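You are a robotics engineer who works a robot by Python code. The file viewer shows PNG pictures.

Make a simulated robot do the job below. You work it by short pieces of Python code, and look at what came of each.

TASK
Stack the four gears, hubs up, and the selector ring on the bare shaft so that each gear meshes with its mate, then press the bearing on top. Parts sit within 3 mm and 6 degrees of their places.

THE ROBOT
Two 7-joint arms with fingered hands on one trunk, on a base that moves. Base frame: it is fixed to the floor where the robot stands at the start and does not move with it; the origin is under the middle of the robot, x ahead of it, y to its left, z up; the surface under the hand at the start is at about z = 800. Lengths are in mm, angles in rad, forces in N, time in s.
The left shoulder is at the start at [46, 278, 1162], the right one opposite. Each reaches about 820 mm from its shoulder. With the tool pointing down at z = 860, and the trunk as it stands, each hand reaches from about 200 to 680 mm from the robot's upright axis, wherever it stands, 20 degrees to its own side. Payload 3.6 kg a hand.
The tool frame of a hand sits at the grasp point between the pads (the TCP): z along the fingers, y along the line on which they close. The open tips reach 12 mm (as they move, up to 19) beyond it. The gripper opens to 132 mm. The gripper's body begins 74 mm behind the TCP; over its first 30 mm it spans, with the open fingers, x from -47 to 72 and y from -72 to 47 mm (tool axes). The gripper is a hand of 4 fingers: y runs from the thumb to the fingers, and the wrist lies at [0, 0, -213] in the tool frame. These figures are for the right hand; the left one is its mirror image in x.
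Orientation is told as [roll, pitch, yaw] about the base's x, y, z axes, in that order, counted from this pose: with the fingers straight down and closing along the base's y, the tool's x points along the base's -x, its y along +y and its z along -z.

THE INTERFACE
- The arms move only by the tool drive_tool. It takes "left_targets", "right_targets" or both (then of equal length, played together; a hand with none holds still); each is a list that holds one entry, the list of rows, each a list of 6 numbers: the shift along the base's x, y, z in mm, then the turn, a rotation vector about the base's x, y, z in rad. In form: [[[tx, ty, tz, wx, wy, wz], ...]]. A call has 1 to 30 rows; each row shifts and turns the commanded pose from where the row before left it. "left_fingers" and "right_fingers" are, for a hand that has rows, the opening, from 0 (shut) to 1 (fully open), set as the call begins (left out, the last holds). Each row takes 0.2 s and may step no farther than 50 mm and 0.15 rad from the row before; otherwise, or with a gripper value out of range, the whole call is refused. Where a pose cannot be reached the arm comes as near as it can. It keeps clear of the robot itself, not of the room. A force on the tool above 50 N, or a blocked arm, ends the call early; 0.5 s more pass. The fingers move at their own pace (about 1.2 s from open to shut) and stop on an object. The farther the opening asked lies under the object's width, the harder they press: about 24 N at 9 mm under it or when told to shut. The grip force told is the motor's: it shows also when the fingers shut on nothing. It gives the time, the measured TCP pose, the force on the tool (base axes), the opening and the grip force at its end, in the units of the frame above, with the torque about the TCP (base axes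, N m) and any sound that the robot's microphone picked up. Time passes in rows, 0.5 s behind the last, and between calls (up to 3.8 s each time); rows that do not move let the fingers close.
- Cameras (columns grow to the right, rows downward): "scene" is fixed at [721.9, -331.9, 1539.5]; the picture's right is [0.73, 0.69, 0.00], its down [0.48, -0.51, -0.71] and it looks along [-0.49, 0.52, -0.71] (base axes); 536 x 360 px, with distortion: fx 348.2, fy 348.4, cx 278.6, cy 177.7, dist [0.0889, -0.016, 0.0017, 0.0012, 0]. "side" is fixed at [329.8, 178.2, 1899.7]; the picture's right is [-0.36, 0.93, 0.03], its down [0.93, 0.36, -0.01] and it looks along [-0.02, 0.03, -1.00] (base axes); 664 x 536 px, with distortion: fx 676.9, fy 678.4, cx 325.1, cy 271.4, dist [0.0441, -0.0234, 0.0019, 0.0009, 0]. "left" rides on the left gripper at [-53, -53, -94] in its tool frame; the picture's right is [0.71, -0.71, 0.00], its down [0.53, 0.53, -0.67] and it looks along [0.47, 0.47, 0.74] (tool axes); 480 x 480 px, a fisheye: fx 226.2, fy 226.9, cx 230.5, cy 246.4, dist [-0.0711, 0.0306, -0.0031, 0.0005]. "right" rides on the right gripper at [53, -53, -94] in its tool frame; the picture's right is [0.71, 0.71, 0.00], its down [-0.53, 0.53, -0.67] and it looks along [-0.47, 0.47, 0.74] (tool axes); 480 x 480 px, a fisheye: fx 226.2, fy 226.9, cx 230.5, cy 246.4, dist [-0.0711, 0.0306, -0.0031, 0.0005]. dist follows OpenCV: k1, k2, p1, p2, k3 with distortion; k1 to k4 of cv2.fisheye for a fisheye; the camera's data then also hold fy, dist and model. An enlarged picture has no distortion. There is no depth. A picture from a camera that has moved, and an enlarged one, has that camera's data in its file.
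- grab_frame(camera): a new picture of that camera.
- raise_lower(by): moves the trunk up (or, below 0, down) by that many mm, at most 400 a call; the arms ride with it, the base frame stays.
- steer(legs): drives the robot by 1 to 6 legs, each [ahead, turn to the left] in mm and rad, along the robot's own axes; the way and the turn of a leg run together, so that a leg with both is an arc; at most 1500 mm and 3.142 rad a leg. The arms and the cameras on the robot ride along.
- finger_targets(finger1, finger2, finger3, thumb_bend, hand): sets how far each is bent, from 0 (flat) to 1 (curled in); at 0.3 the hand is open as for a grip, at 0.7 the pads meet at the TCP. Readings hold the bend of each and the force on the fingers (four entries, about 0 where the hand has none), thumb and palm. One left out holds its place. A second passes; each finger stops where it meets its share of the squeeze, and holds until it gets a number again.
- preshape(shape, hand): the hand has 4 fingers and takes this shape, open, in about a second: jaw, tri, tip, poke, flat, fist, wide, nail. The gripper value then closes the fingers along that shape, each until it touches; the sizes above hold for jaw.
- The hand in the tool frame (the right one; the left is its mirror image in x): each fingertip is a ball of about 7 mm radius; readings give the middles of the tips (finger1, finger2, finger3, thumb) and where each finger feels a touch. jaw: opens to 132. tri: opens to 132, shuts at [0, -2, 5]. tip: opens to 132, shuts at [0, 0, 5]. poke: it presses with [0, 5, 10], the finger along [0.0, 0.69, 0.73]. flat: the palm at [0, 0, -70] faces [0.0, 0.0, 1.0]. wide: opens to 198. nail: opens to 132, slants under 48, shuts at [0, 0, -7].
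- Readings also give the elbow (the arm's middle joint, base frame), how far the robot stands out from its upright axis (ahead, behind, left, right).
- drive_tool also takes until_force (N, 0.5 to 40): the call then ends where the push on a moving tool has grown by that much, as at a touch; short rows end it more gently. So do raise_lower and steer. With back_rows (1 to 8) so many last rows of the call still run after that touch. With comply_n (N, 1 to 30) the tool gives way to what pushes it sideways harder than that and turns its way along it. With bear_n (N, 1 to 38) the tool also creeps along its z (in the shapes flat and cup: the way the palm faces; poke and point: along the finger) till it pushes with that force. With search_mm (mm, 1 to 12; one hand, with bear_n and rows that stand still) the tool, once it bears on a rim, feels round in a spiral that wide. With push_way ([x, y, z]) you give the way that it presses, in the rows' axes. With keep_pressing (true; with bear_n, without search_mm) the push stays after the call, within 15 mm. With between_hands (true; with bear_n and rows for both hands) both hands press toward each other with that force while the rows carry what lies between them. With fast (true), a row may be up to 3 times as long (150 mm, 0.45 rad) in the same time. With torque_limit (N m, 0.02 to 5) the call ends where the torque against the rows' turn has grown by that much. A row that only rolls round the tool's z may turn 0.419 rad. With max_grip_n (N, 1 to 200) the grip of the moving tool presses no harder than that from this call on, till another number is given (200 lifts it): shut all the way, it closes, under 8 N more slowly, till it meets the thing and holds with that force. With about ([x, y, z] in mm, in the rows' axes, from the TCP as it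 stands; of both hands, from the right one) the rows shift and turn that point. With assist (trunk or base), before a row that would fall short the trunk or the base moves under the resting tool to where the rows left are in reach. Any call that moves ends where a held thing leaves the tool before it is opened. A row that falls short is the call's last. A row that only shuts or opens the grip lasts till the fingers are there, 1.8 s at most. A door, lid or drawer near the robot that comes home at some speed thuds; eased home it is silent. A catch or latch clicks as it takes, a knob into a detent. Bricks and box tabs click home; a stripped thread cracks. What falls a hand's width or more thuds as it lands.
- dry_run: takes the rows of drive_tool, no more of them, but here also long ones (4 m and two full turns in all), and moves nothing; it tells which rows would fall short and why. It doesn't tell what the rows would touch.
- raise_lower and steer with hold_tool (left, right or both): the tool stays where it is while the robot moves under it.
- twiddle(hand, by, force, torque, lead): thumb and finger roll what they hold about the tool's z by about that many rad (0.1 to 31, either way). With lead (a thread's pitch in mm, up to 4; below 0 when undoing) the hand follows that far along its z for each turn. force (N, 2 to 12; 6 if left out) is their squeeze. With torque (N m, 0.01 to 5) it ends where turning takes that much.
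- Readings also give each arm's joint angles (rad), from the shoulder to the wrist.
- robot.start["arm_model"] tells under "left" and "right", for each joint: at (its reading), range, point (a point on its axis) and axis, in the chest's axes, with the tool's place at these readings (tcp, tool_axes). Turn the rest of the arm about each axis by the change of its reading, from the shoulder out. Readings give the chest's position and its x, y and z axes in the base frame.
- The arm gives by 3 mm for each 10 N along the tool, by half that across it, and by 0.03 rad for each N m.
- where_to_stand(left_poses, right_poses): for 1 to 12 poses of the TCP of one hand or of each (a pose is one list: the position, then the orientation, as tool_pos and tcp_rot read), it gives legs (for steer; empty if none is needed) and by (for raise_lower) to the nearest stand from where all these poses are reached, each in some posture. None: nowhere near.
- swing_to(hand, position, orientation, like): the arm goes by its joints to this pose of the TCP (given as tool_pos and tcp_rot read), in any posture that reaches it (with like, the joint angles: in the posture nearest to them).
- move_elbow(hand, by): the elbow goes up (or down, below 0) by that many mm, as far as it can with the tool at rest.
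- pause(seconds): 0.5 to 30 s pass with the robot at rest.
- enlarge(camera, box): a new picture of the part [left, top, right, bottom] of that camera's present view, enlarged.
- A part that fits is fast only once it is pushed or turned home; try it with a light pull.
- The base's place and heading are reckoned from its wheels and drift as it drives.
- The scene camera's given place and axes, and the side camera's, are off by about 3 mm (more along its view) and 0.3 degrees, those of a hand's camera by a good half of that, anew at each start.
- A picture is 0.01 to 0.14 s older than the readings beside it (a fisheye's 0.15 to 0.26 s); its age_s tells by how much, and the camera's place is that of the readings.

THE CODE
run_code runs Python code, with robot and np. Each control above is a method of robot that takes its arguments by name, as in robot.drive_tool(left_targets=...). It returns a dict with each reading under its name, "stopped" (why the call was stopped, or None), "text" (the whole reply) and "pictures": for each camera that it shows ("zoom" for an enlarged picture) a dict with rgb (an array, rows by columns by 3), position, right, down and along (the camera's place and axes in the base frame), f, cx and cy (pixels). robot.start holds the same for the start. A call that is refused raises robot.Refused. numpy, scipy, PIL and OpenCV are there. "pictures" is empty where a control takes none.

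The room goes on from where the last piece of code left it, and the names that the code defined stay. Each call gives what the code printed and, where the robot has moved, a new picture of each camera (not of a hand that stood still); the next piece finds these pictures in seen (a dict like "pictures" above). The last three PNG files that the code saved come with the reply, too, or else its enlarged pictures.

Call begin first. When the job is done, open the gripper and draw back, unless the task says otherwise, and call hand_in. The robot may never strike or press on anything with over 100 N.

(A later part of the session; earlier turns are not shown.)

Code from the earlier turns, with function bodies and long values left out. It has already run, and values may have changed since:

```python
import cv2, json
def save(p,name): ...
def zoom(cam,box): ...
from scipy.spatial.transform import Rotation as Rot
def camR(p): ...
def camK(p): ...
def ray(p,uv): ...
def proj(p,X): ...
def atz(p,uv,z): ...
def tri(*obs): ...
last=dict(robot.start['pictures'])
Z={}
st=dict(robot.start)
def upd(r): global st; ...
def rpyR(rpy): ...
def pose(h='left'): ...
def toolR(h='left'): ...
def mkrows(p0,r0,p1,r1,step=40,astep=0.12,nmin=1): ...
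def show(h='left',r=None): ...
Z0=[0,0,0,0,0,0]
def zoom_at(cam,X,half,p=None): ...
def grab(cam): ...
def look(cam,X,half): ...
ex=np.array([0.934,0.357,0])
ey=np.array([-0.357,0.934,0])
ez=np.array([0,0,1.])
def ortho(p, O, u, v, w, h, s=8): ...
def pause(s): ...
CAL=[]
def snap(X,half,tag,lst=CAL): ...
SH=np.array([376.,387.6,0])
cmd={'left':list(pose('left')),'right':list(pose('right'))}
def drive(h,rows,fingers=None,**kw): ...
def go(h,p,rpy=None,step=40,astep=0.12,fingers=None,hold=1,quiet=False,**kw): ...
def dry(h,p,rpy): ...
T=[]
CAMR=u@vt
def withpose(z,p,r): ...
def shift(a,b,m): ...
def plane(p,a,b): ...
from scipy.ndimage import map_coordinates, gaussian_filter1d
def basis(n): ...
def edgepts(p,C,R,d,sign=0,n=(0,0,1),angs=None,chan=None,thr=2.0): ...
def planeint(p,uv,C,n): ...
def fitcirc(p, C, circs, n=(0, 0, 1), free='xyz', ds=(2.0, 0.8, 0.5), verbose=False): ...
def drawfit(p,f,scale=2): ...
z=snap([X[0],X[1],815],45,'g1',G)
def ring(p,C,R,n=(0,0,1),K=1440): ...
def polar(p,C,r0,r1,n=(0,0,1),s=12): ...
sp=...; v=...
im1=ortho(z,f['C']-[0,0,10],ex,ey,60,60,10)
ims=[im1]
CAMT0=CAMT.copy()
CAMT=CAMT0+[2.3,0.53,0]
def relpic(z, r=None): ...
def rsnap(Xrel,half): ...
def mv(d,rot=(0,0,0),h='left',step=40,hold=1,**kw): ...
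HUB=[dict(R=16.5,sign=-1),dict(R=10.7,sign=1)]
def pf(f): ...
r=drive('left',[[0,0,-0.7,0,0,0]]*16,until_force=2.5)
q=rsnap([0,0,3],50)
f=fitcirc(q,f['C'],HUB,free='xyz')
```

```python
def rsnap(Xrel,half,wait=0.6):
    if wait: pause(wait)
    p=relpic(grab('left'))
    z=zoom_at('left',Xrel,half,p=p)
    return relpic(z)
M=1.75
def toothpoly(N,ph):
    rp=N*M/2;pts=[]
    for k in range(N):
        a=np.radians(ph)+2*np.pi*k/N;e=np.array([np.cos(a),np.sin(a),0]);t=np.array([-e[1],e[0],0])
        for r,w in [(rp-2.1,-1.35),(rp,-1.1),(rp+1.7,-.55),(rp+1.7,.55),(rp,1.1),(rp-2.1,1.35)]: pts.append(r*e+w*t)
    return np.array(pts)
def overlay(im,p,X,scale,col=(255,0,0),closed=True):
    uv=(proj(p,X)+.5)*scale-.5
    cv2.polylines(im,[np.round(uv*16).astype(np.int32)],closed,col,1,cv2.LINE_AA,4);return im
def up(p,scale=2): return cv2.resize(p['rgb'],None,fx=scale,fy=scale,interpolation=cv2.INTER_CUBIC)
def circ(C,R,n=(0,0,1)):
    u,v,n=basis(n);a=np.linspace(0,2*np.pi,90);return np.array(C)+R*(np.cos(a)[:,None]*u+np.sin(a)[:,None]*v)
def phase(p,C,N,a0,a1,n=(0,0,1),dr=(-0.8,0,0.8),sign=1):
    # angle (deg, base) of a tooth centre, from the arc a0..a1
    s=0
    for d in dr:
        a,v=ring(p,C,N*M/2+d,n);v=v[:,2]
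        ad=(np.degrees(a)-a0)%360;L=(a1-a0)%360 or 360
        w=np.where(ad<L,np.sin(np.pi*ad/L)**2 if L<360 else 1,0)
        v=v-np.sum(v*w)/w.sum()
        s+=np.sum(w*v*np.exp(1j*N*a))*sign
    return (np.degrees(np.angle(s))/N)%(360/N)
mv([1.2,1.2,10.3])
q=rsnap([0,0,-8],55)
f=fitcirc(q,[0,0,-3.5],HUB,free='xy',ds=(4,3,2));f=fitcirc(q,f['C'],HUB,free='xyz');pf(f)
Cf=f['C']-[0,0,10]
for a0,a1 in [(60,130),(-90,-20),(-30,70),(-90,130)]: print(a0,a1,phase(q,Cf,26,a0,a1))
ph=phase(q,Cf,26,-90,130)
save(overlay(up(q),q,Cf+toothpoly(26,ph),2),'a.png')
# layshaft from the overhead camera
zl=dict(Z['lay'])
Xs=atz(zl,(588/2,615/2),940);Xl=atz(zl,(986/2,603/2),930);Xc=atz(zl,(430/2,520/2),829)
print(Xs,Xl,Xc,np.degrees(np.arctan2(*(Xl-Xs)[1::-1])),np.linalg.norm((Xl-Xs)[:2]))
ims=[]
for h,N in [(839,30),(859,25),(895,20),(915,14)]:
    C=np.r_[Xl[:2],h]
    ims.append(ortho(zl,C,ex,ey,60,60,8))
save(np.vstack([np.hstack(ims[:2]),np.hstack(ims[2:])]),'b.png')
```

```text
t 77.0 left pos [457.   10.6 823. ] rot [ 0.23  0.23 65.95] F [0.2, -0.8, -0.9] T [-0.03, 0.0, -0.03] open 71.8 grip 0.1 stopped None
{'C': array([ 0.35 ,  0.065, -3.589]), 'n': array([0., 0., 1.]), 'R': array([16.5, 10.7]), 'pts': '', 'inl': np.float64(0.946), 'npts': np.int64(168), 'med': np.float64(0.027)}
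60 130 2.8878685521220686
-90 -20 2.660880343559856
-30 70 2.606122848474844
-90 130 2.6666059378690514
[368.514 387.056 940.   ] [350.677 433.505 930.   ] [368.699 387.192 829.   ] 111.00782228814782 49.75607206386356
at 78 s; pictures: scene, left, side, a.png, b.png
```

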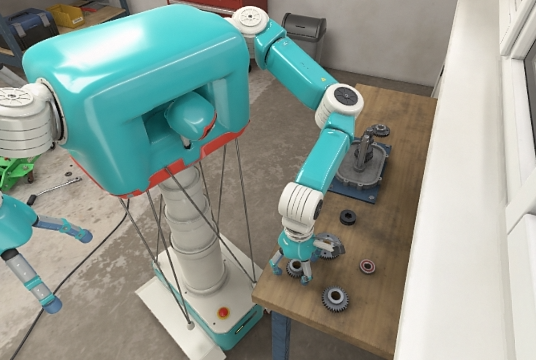

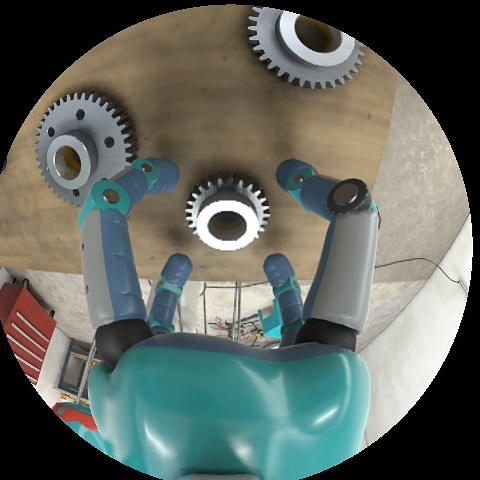

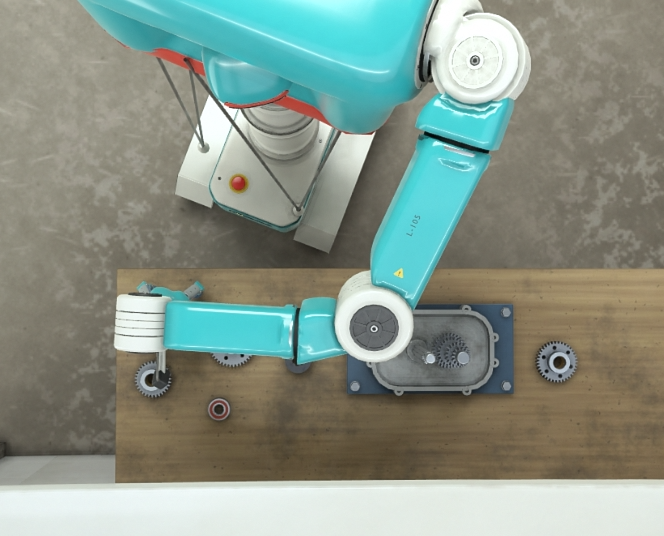

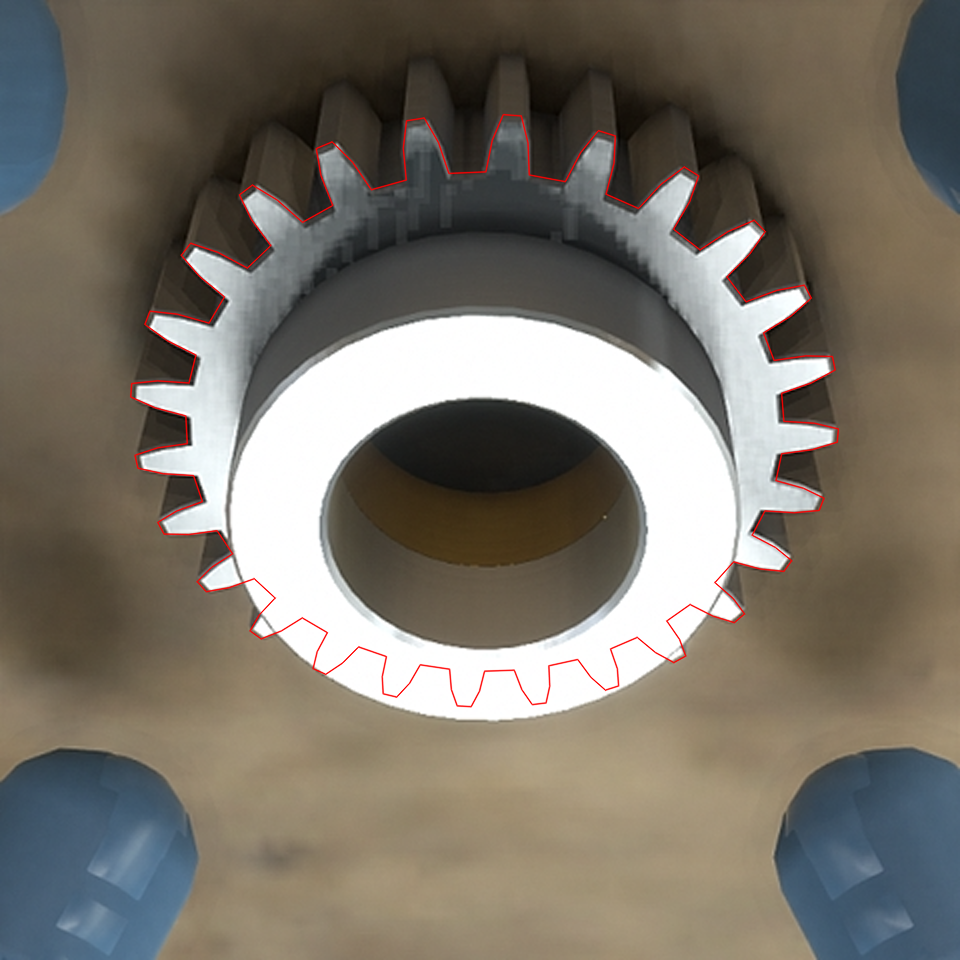

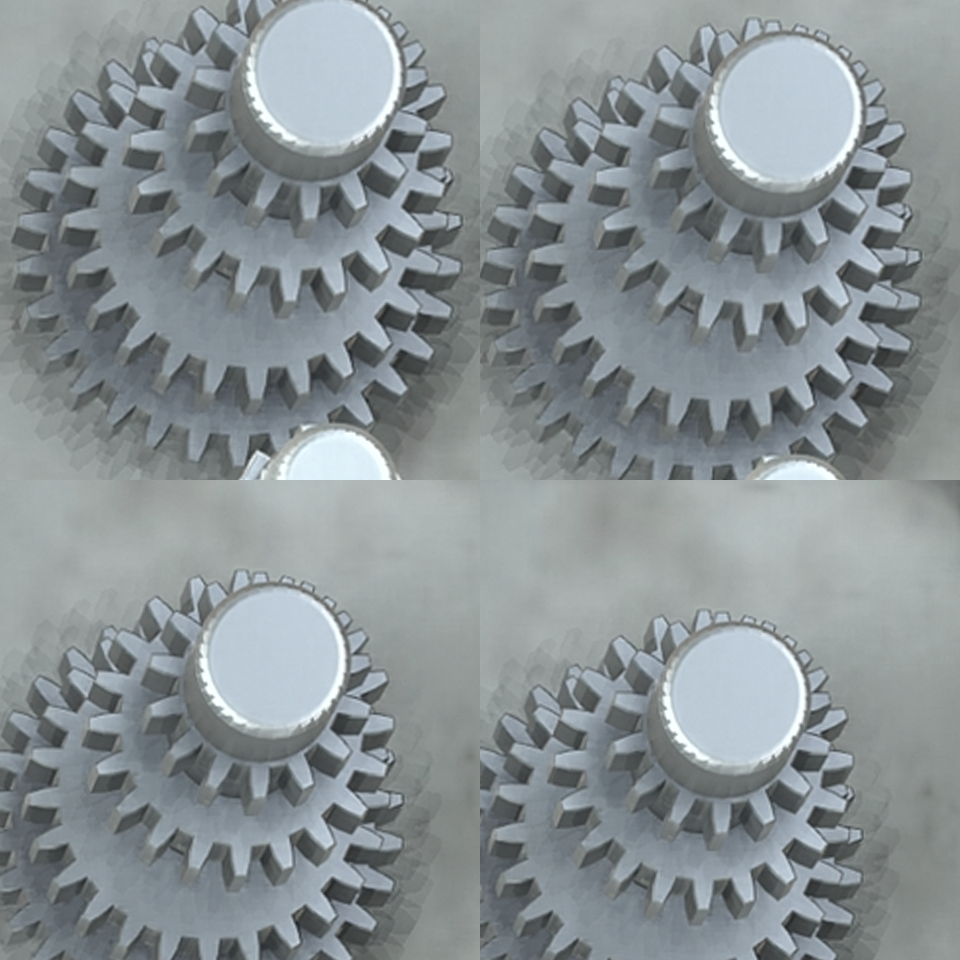

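```python
mv([0.3,0,0],rot=(0,0,-4.5))
r=drive('left',[Z0]*3,fingers=44/132);show();print(st['left_finger forces'])
r=drive('left',[Z0]*5,fingers=0.0);show();print(r['text'])
q=rsnap([0,0,-8],55)
f=fitcirc(q,[0,0,-3.5],HUB,free='xy',ds=(3,2));f=fitcirc(q,f['C'],HUB,free='xyz');pf(f)
f2=fitcirc(q,f['C'],HUB,free='xyzn');pf(f2)
save(drawfit(q,f,2),'a.png')
```

```text
t 78.1 left pos [458.2  11.4 824. ] rot [ 0.17  0.06 61.48] F [-0.4, 1.2, 0.8] T [0.02, 0.0, -0.03] open 71.8 grip 0.1 stopped None
t 79.8 left pos [458.1  11.4 824. ] rot [ 0.29  0.17 61.65] F [1.1, 0.2, -0.6] T [-0.01, 0.03, -0.02] open 43.5 grip 0.1 stopped None
[0.0, 0.1, 0.1, 0.0, 0.1, 0.0]
t 81.3 left pos [458.1  11.4 823.7] rot [ 0.34  0.06 61.65] F [0.3, -0.5, 0.8] T [0.02, -0.01, -0.01] open 28.8 grip 16.4 stopped None
time_s: 81.3
left_tool_pos: [458.1, 11.4, 823.7]
left_tcp_rot: [0.006, 0.001, 1.076]
left_wrist_force: [0.3, -0.5, 0.8]
left_mean force: [-0.14, -0.09, 0.18]
left_ft_torque: [0.02, -0.01, -0.01]
left_opening: 28.8
left_grasp_force: 16.4
left_shape: jaw
left_bend: [0.62, 0.62, 0.63, 0.61]
left_finger forces: [15.1, 15.2, 14.5, 0.0, 15.0, 0.0]
left_fingertips: [[-21.5, -0.1, 5.7], [0.5, 20.9, 4.3], [19.4, 0.0, 3.6], [-0.3, -20.2, 5.2]]
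left_touch: [[-16.9, 0.6, 5.4], [0.5, 16.6, 5.0], [16.3, 0.0, 4.1], [0.0, -16.4, 4.9]]
left_joint angles: [1.285, 0.298, -1.267, 1.335, -1.859, 1.492, 0.766]
left_elbow: [348.4, 273.6, 1070.9]
right_tool_pos: [301.3, -379.7, 1101.8]
right_tcp_rot: [0.0, 0.002, 0.001]
right_wrist_force: [-0.3, 0.1, -0.6]
right_mean force: [0.18, 0.09, -0.14]
right_ft_torque: [0.01, -0.04, -0.01]
right_opening: 131.6
right_grasp_force: 0.1
right_shape: jaw
right_bend: [0.3, 0.3, 0.3, 0.3]
right_finger forces: [0.0, 0.0, 0.0, 0.1, 0.0, 0.0]
right_fingertips: [[71.7, -0.1, 5.2], [0.3, 71.9, 5.0], [-72.7, -0.4, 5.3], [0.3, -73.0, 4.7]]
right_joint angles: [1.435, 1.824, -0.963, 2.246, 2.068, -1.702, -0.742]
right_elbow: [92.1, -575.0, 1266.2]
left joints allow a turn about the tool's z of: [3.665, -2.618]
trunk travel left (down, up): [-425.0, 251.0]
robot x, y, heading: [-1.3, 4.0, -0.002]
stands out: [561.0, 250.0, 355.0, 645.0]
chest position: [7.1, -0.2, 1147.6]
chest axes: [[0.9996, 0.0, -0.0296], [0.0, 1.0, 0.0], [0.0296, 0.0, 0.9996]]
{'C': array([-1.061,  0.337, -3.28 ]), 'n': array([0., 0., 1.]), 'R': array([16.5, 10.7]), 'pts': '', 'inl': np.float64(0.929), 'npts': np.int64(141), 'med': np.float64(0.023)}
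{'C': array([-0.975,  0.359, -3.171]), 'n': array([-0.003, -0.   ,  1.   ]), 'R': array([16.5, 10.7]), 'pts': '', 'inl': np.float64(0.923), 'npts': np.int64(142), 'med': np.float64(0.02)}
at 82 s; pictures: scene, left, side, a.png
```

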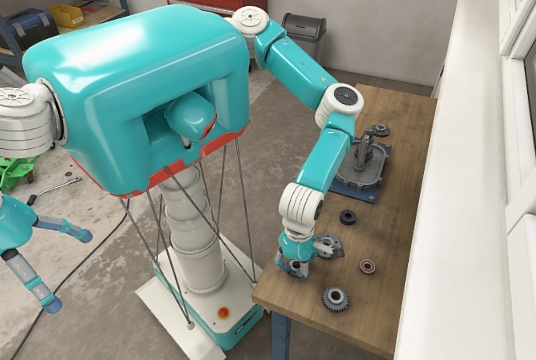

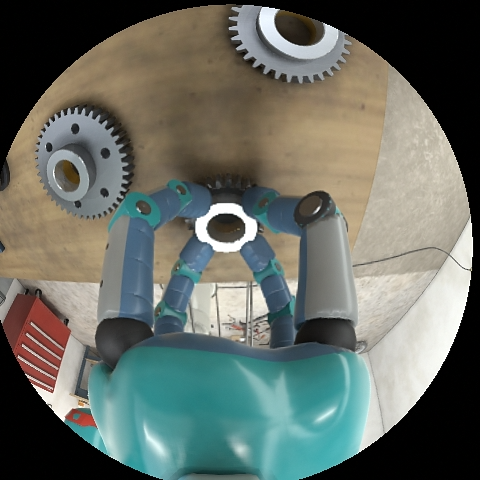

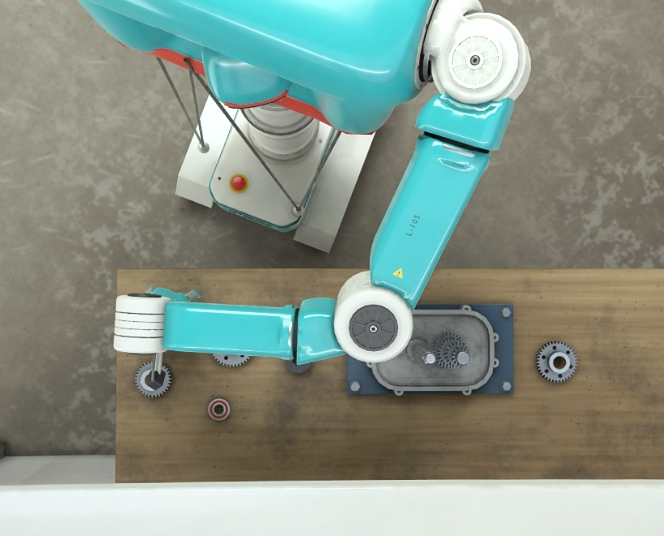

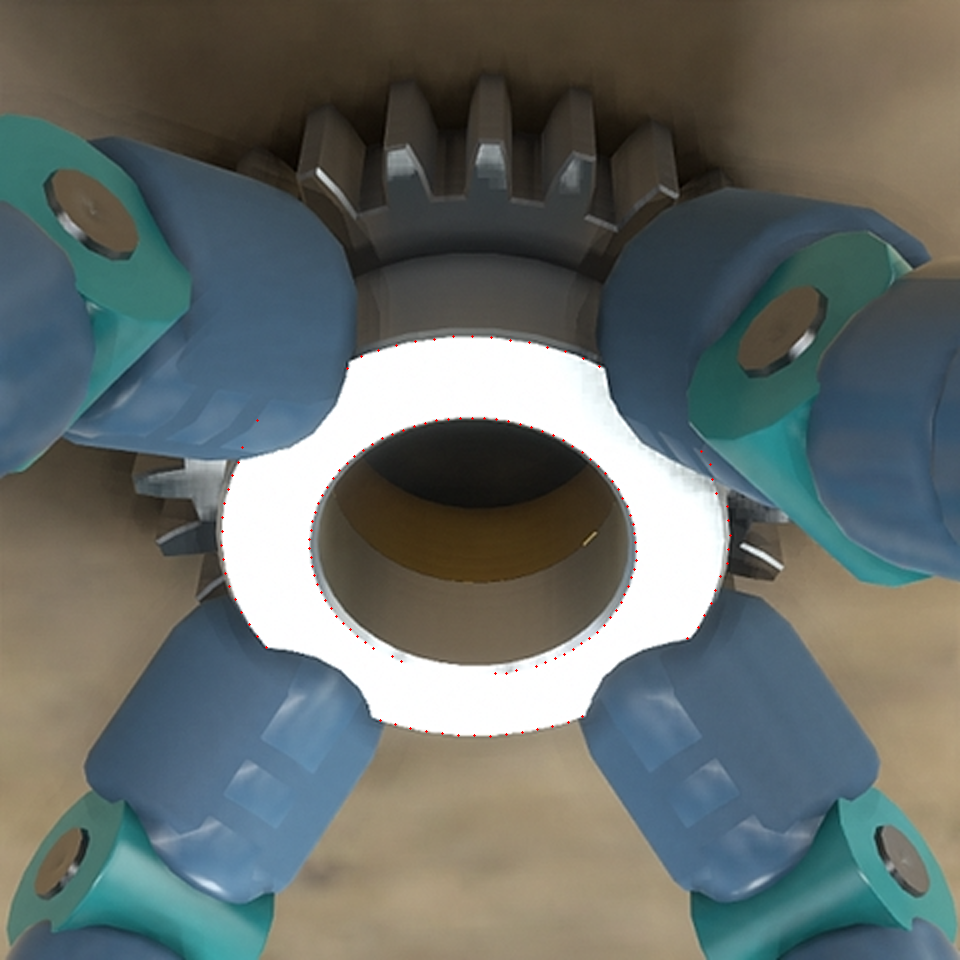

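```python
def held(circs=None,C0=(0,0,-3.5),half=55,wait=0.6):
    circs=circs or HUB
    q=rsnap([0,0,-8],half,wait)
    f=fitcirc(q,C0,circs,free='xy',ds=(3,2));f=fitcirc(q,f['C'],circs,free='xyz')
    f2=fitcirc(q,f['C'],circs,free='xyzn',ds=(0.8,0.5))
    print('held C',f['C'],'inl %.2f'%f['inl'],'| free n: C',f2['C'],'n',f2['n'],'| in tool',f2['C']@q['Rt'],'tool z',q['Rt'][:,2])
    return q,f,f2
mv([0,0,24],step=8)
q,f,f2=held();print(st['left_mean force'],st['left_finger forces'])
go('left',[456,11,1010],(0,0,61.5),step=30)
print(dry('left',SH+[0,0,1010],(0,0,66)))
go('left',SH+[0,0,1010],(0,0,66),step=30)
q,f,f2=held();print(st['left_mean force'],st['left_finger forces'])
q2=rsnap(24*ey+[0,0,-75],55)
save(up(q),'a.png');save(up(q2),'b.png')
```

```text
t 83.1 left pos [458.8  12.  846.7] rot [ 0.29  0.17 61.65] F [0.0, 0.0, -1.8] T [0.0, 0.01, 0.02] open 29.4 grip 24.5 stopped None
held C [-1.265  0.377 -3.009] inl 0.90 | free n: C [-1.208  0.411 -2.925] n [-0.005  0.01   1.   ] | in tool [0.208 1.252 2.928] tool z [-0.003 -0.001 -1.   ]
[0.24, -0.11, -1.45] [21.4, 21.9, 20.3, 0.1, 23.4, 0.0]
t 85.6 left pos [ 455.8    9.7 1008.8] rot [ 0.29  0.17 61.65] F [-0.2, 0.7, -0.7] T [-0.01, -0.05, 0.03] open 29.4 grip 24.3 stopped None
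every row is in reach
t 88.9 left pos [ 376.   388.4 1008.9] rot [-0.06  0.06 66.06] F [0.5, 0.9, -1.4] T [0.01, 0.01, 0.01] open 29.4 grip 23.6 stopped None
held C [-1.264  0.14  -3.066] inl 0.77 | free n: C [-1.144  0.197 -2.884] n [-0.01   0.007  1.   ] | in tool [0.282 1.137 2.879] tool z [ 0.004 -0.002 -1.   ]
[0.04, 0.13, -1.67] [22.7, 21.5, 20.7, 0.1, 23.2, 0.1]
at 90 s; pictures: scene, left, side, a.png, b.png
```

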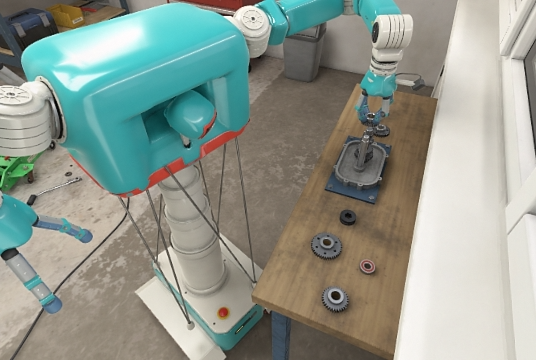

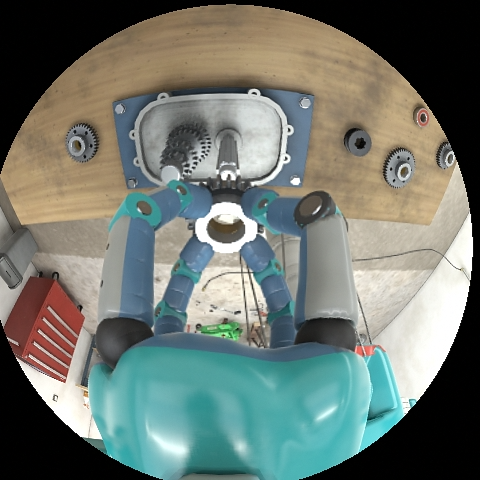

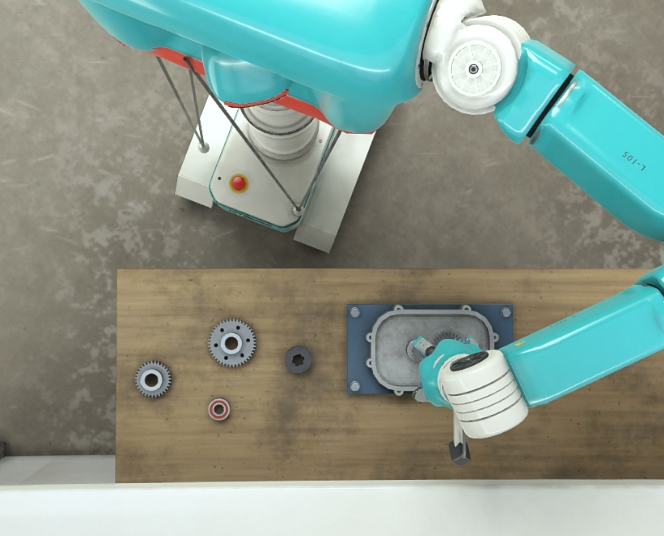

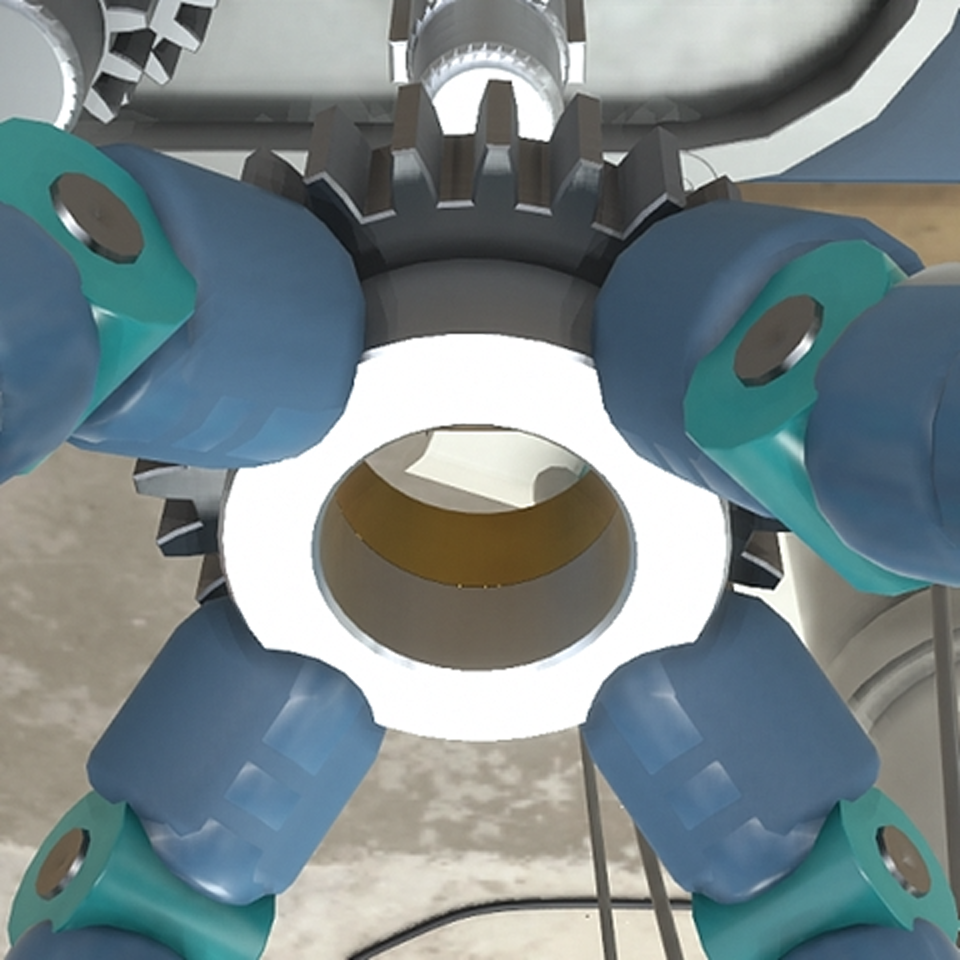

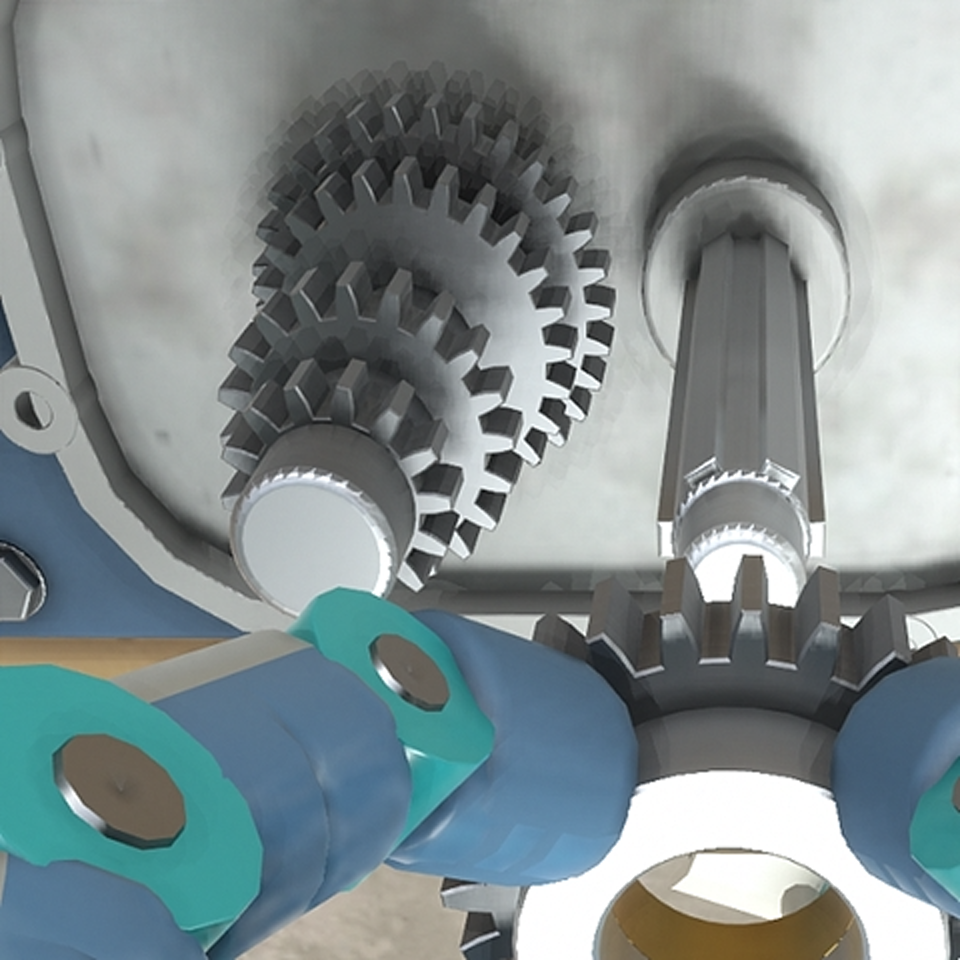

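```python
from scipy.ndimage import gaussian_filter
from scipy.optimize import minimize
AL=111.0
ey=np.array([np.cos(np.radians(AL)),np.sin(np.radians(AL)),0]);ex=np.cross(ey,ez)
MP=dict(z1=839.,z2=859.,z3=895.,z4=915.,zs=925.,zl=929.,zt=940.,zc=829.,Rl=8.0,Rt=6.0,Rc=17.0,sw=2.25,Rs=10.0,a=49.,lph=0.)
def polyedges(P,step=0.7,closed=True):
    X=[];Tn=[]
    for a,b in zip(P,np.roll(P,-1,0)) if closed else zip(P[:-1],P[1:]):
        L=np.linalg.norm(b-a);n=max(1,int(round(L/step)))
        for t in (np.arange(n)+.5)/n: X.append(a+t*(b-a));Tn.append((b-a)/L)
    return np.array(X),np.array(Tn)
_tc={}
def teeth(N):
    if N not in _tc: _tc[N]=polyedges(toothpoly(N,0),1.0)
    return _tc[N]
def rz(d): return Rot.from_euler('z',d,degrees=True).as_matrix()
def circedges(R,n=60):
    a=np.arange(n)*2*np.pi/n;return R*np.c_[np.cos(a),np.sin(a),0*a],np.c_[-np.sin(a),np.cos(a),0*a]
def boxmodel(m,parts):
    L=m['a']*ey;X=[];Tn=[];tag=[]
    for k in parts:
        if k in '1234':
            N={'1':30,'2':25,'3':20,'4':14}[k];x,t=teeth(N);Rm=rz(AL+180+m['lph']);x=x@Rm.T+L+[0,0,m['z'+k]];t=t@Rm.T
        elif k=='s':
            xs=[];ts=[]
            for j in range(6):
                Rm=rz(AL+60*j+m.get('sph',0))
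                for rr in (8.6,9.1,9.6):
                    for sg in(-1,1): xs.append(Rm@[rr,sg*m['sw'],0]);ts.append(Rm@[1,0,0])
                for w in np.linspace(-1.8,1.8,7): xs.append(Rm@[m['Rs'],w,0]);ts.append(Rm@[0,1,0])
            x=np.array(xs)+[0,0,m['zs']];t=np.array(ts)
        elif k=='c': x,t=circedges(m['Rc']);x=x+[0,0,m['zc']]
        elif k=='l': x,t=circedges(m['Rl']);x=x+L+[0,0,m['zl']]
        elif k=='t': x,t=circedges(m['Rt']);x=x+[0,0,m['zt']]
        X.append(x);Tn.append(t);tag+=[k]*len(x)
    return np.vstack(X),np.vstack(Tn),np.array(tag)
def visible(X,cam,occ):
    ok=np.ones(len(X),bool);D=cam-X
    for c,R,z0,z1 in occ:
        for zz in np.arange(z0,z1+0.01,min(3,z1-z0+1e-3)):
            s=(zz-X[:,2])/D[:,2];P=X[:,:2]+D[:,:2]*s[:,None]
            ok&=~((zz>X[:,2]+0.6)&(np.linalg.norm(P-c[:2],axis=1)<R))
    return ok
def boxocc(m):
    L=m['a']*ey;O=np.zeros(3)
    return [(L,23.8,m['z2']-10,m['z2']),(L,19.4,m['z3']-10,m['z3']),(L,14.2,m['z4']-10,m['z4']),(L,9.7,830,m['zl']-1),(O,10.2,829,m['zs']-1),(O,7.7,925,m['zt']-1)]
def handmask(p):
    g=cv2.GaussianBlur(p['rgb'],(0,0),1.5).astype(int)
    m=((g[...,2]-g[...,0])>22)|((g[...,1]-g[...,0])>22)
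    return cv2.dilate(m.astype(np.uint8),np.ones((7,7)))>0
def shifted(p,pos,rv=None):
    q=dict(p);q['position']=np.array(pos,float)
    if rv is not None:
        Mx=camR(p)@Rot.from_rotvec(rv).as_matrix().T;q['right'],q['down'],q['along']=Mx
    return q
def gradim(p,s):
    g=np.log(p['rgb'].astype(float).mean(2)+25)
    return gaussian_filter(g,s,order=(0,1))*s,gaussian_filter(g,s,order=(1,0))*s
def escore(q,X,Tn,gx,gy):
    uv=proj(q,X);t=proj(q,X+0.1*Tn)-uv;t/=np.linalg.norm(t,axis=1,keepdims=True)
    c=[uv[:,1],uv[:,0]]
    return np.sqrt(np.abs(-t[:,1]*map_coordinates(gx,c,order=1)+t[:,0]*map_coordinates(gy,c,order=1))+0.002)
def usable(p,q,X,occ,mask):
    uv=proj(q,X);H,W=mask.shape
    ok=visible(X,q['position'],occ)&(uv[:,0]>8)&(uv[:,1]>8)&(uv[:,0]<W-8)&(uv[:,1]<H-8)
    iu=np.clip(np.round(uv).astype(int),0,[W-1,H-1]);return ok&~mask[iu[:,1],iu[:,0]]
def locate(p,cam0,parts='1234sc',occ2=(),rng=3.0,rot=False,m=None):
    # camera position in the box frame (shaft axis at x=y=0)
    m=m or MP;X,Tn,tag=boxmodel(m,parts);mask=handmask(p);cam=np.array(cam0,float);occ=boxocc(m)+list(occ2)
    ok=usable(p,shifted(p,cam),X,occ,mask)
    if rng:
        gx,gy=gradim(p,1.6);best=(-1,cam);ax=p['along'];d=X[ok].mean(0)-cam;d/=np.linalg.norm(d);u=np.cross(d,ez);u/=np.linalg.norm(u);v=np.cross(d,u)
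        for c in(-2,0,2):
            for a in np.arange(-rng,rng+.01,.4):
                for b in np.arange(-rng,rng+.01,.4):
                    cc=cam+a*u+b*v+c*d;s=escore(shifted(p,cc),X[ok][::2],Tn[ok][::2],gx,gy).mean()
                    if s>best[0]: best=(s,cc)
        cam=best[1]
    rv=np.zeros(3)
    for s in(1.3,0.8):
        gx,gy=gradim(p,s);ok=usable(p,shifted(p,cam,rv),X,occ,mask);piv=X[ok].mean(0)
        def un(x):
            if not rot: return cam+x[:3],rv
            dr=Rot.from_rotvec(x[3:]/100);return piv+dr.apply(cam+x[:3]-piv),(dr*Rot.from_rotvec(rv)).as_rotvec()
        n=6 if rot else 3
        r=minimize(lambda x:-escore(shifted(p,*un(x)),X[ok],Tn[ok],gx,gy).mean(),np.zeros(n),method='Nelder-Mead',options=dict(initial_simplex=np.vstack([np.zeros(n),0.3*np.eye(n)]),xatol=0.01,fatol=1e-6,maxfev=1500))
        cam,rv=un(r.x)
    return dict(cam=cam,rv=rv,score=-r.fun,X=X[ok],tag=tag[ok],q=shifted(p,cam,rv))
def drawloc(Lc,scale=2):
    im=up(Lc['q'],scale)
    for u,v in (proj(Lc['q'],Lc['X'])+.5)*scale-.5: cv2.circle(im,(int(round(u)),int(round(v))),1,(255,0,0),-1)
    return im
LC=[]
for z in CAL+[T[0],T[11]]:
    Lc=locate(z,z['position']-SH,parts='1234sclt',rng=4);LC.append(Lc);print(Lc['cam'],Lc['cam']-(z['position']-SH),round(Lc['score'],4),len(Lc['X']))
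save(drawloc(LC[0],2),'a.png');save(drawloc(LC[-1],2),'b.png')
```

```text
[ -72.701  -26.703 1075.077] [ 0.999  2.297 -0.723] 0.3302 794
[ -36.522  -68.57  1079.55 ] [-0.422  1.63   0.55 ] 0.3455 671
[  22.839  -71.457 1078.608] [ 0.039 -0.857  1.408] 0.3662 627
[  64.658  -30.064 1078.795] [-1.342 -1.264  0.295] 0.3464 715
[  66.112   23.633 1078.552] [-0.488 -1.767 -0.548] 0.3359 797
[  69.891   23.75  1067.616] [ 0.391 -2.15   0.116] 0.3304 724
[  50.122   41.627 1078.902] [-0.278 -1.873  1.602] 0.3074 771
at 90 s; pictures: a.png, b.png
```

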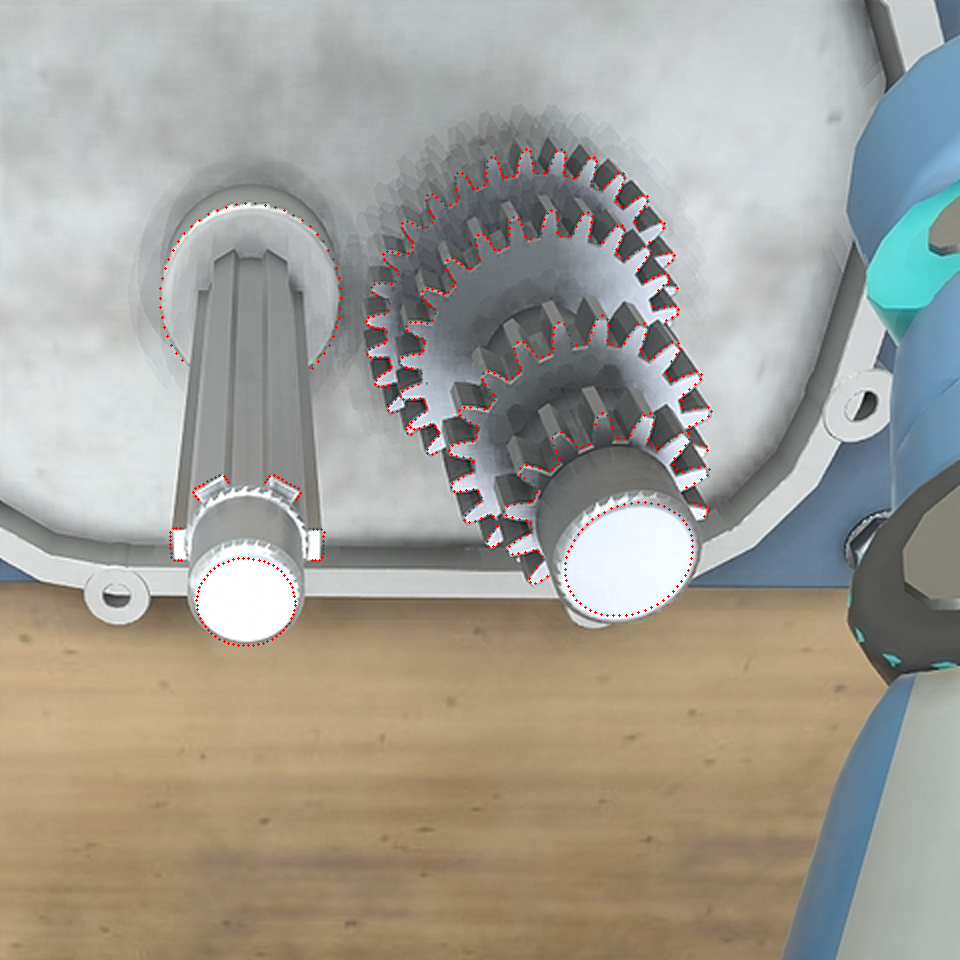

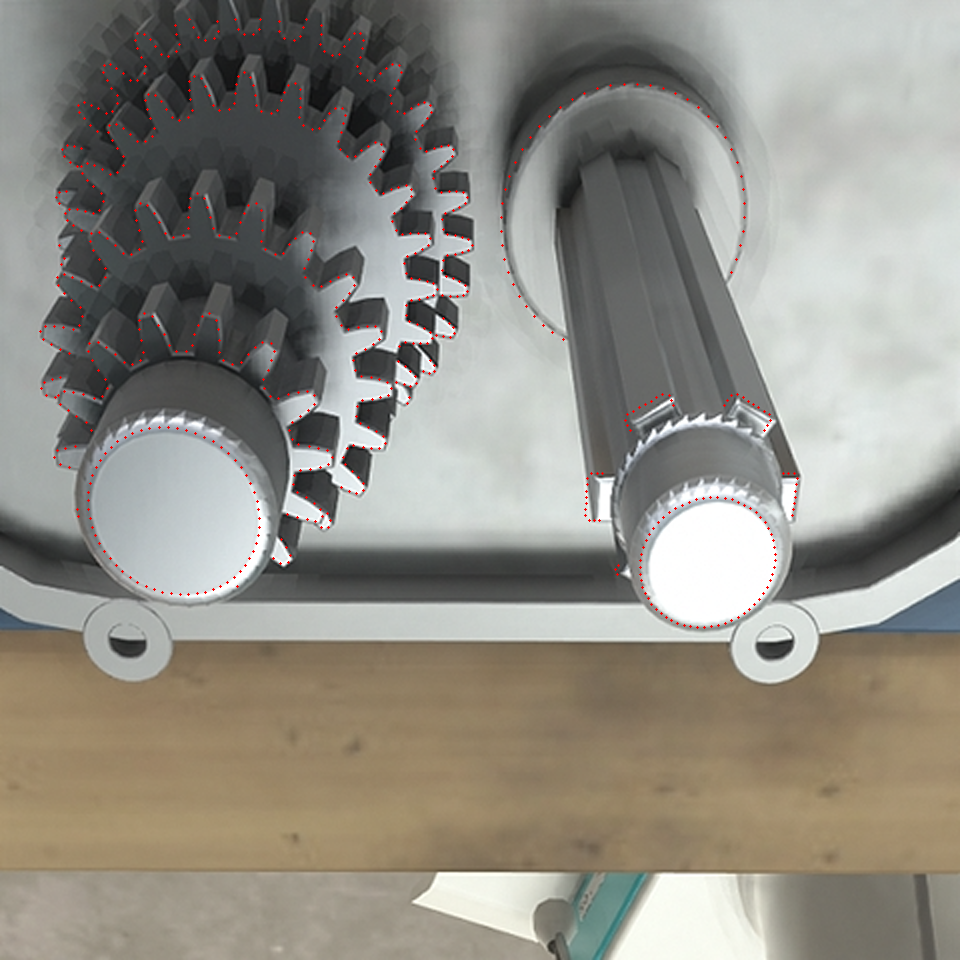

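```python
PICS=CAL+[T[0],T[11]]
GR=[gradim(z,0.8) for z in PICS];MK=[handmask(z) for z in PICS]
def scan(key,parts,vals):
    sc=[]
    oks=[]
    X0,_,_=boxmodel(MP,parts)
    for z,Lc,mk in zip(PICS,LC,MK): oks.append(usable(z,Lc['q'],X0,boxocc(MP),mk))
    for v in vals:
        m=dict(MP);m[key]=v;X,Tn,_=boxmodel(m,parts)
        sc.append(np.mean([escore(Lc['q'],X[ok],Tn[ok],*g).mean() for Lc,g,ok in zip(LC,GR,oks) if ok.sum()>3]))
    return vals[int(np.argmax(sc))]
MP['sph']=0.
for it in range(3):
    LC=[locate(z,Lc['cam'],parts='1234sc',rng=0,rot=True) for z,Lc in zip(PICS,LC)]
    for key,parts,w in [('z1','1',1.2),('z2','2',1.2),('z4','4',1.2),('zs','s',1.5),('zt','t',2.5),('Rt','t',.7),('zl','l',2),('Rl','l',.7),('Rs','s',.5),('sw','s',.4),('sph','s',2),('zc','c',1.5),('Rc','c',.6),('lph','1234',.8)]:
        MP[key]=float(scan(key,parts,MP[key]+np.linspace(-w,w,21)))
    best=None
    for a in [48.8,49,49.2,49.4,49.6]:
        m=dict(MP);m['a']=a
        s=np.mean([locate(z,Lc['cam'],parts='1234sc',rng=0,m=m)['score'] for z,Lc in zip([l['q'] for l in LC],LC)])
        if best is None or s>best[0]: best=(s,a)
    MP['a']=best[1]
    print({k:round(v,2) for k,v in MP.items()},best)
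for Lc in LC: print(Lc['cam'],np.degrees(Lc['rv']),Lc['score'])
```

```text
{'z1': 839.0, 'z2': 859.0, 'z3': 895.0, 'z4': 915.0, 'zs': 924.85, 'zl': 929.8, 'zt': 939.75, 'zc': 828.85, 'Rl': 8.7, 'Rt': 6.0, 'Rc': 16.76, 'sw': 2.17, 'Rs': 9.8, 'a': 49, 'lph': 0.0, 'sph': 0.0} (np.float64(0.37674807828371976), 49)
{'z1': 839.0, 'z2': 859.0, 'z3': 895.0, 'z4': 915.0, 'zs': 924.85, 'zl': 928.4, 'zt': 939.25, 'zc': 828.25, 'Rl': 8.84, 'Rt': 6.28, 'Rc': 16.76, 'sw': 2.13, 'Rs': 9.75, 'a': 49, 'lph': 0.0, 'sph': 0.0} (np.float64(0.37828409381258987), 49)
{'z1': 839.0, 'z2': 859.0, 'z3': 895.0, 'z4': 915.0, 'zs': 924.85, 'zl': 928.6, 'zt': 938.5, 'zc': 828.1, 'Rl': 8.84, 'Rt': 6.35, 'Rc': 16.76, 'sw': 2.13, 'Rs': 9.75, 'a': 49, 'lph': 0.0, 'sph': 0.0} (np.float64(0.37846963196212985), 49)
[ -73.431  -27.215 1075.334] [ 0.063 -0.209  0.171] 0.37344293537532236
[ -36.878  -69.208 1079.613] [ 0.129 -0.126  0.067] 0.3903604835406021
[  22.871  -71.743 1078.542] [ 0.092 -0.04   0.09 ] 0.3999392635376263
[  65.483  -29.767 1078.724] [0.05  0.091 0.41 ] 0.3900436174448886
[  66.792   25.112 1079.013] [-0.205  0.126  0.576] 0.3763868579069998
[  70.52    25.033 1067.993] [-0.171  0.113  0.502] 0.3821872601521546
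[  49.792   43.12  1078.405] [-0.257 -0.018  0.518] 0.3362677011444373
at 90 s; pictures: none, as the robot has not moved
```

```python
MP.update(zc=828.8,zt=939.,zl=929.,Rl=8.7,Rt=6.2)
def teethfit(q,C,n,N,occ,ph0=None):
    u,v,n=basis(n);B=np.array([u,v,n]);x,t=teeth(N);gx,gy=gradim(q,0.9);mask=handmask(q)
    phs=np.arange(0,360/N,0.1);sc=[]
    for ph in phs:
        Rm=rz(ph);X=C+x@Rm.T@B;Tn=t@Rm.T@B
        ok=usable(q,q,X,occ,mask);sc.append(escore(q,X[ok],Tn[ok],gx,gy).mean())
    return phs[int(np.argmax(sc))],np.max(sc),np.median(sc)
def measure(N,parts='1234sc',occ2=(),circs=None,H=20,C0=(0,0,-3),guess=None,rng=2.0,half=55,aim=None,R=None):
    circs=circs or HUB
    q=rsnap([0,0,-8],half if (N or 0)<35 else 68)
    f=fitcirc(q,C0,circs,free='xy',ds=(3,2));f=fitcirc(q,f['C'],circs,free='xyz');f=fitcirc(q,f['C'],circs,free='xyzn',ds=(0.8,0.5))
    tcp=(np.array(st['left_tool_pos'])-SH) if guess is None else np.array(guess,float)
    q2=relpic(zoom_at('left',(np.r_[24*ey[:2],875] if aim is None else aim)-tcp,55,p=relpic(last['left'])))
    Rg=R or (N*M/2+2)
    Cb=tcp+f['C']
    Lc=locate(q2,tcp+q2['position'],parts=parts,occ2=list(occ2)+[(Cb,Rg+1,Cb[2]-H,Cb[2]-H+10)],rng=rng,rot=True)
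    dr=Rot.from_rotvec(Lc['rv'])
    top=Lc['cam']+dr.apply(f['C']-q['position']);n=dr.apply(f['n']);bot=top-H*n
    out=dict(top=top,bot=bot,n=n,tcp=Lc['cam']+dr.apply(-q['position']),Lc=Lc,q=q,f=f,dr=dr)
    s='top %s bot %s tilt(deg) %s inhand %s inl %.2f | loc score %.3f n=%d rv %s'%(top.round(2),bot.round(2),np.degrees(n[:2]).round(2),f['C'].round(2),f['inl'],Lc['score'],len(Lc['X']),np.degrees(Lc['rv']).round(2))
    im=drawfit(q,f,2)
    if N:
        Cf=f['C']-10*f['n'];ph,a,b=teethfit(q,Cf,f['n'],N,[(f['C'],17.3,f['C'][2]-9,f['C'][2])])
        u,v,n_=basis(f['n']);overlay(im,q,Cf+toothpoly(N,ph)@np.array([u,v,n_]),2,(0,255,0))
        ph+=np.degrees(Lc['rv'][2]);P=360/N
        out['dph']=((AL+P/2-MP['lph']*(56-N)/N-ph)+P/2)%P-P/2
        s+=' | turn needed %.2f (%.2f/%.2f)'%(out['dph'],a,b)
    print(s)
    save(np.hstack([im,drawloc(Lc,2)]),'a.png')
    return out
m=measure(26)
```

```text
top [   1.45    0.64 1007.07] bot [  1.55   0.48 987.07] tilt(deg) [-0.28  0.45] inhand [-1.1   0.19 -2.86] inl 0.80 | loc score 0.361 n=679 rv [-0.09  0.21  0.68] | turn needed 3.27 (0.31/0.16)
at 91 s; pictures: scene, side, a.png
```

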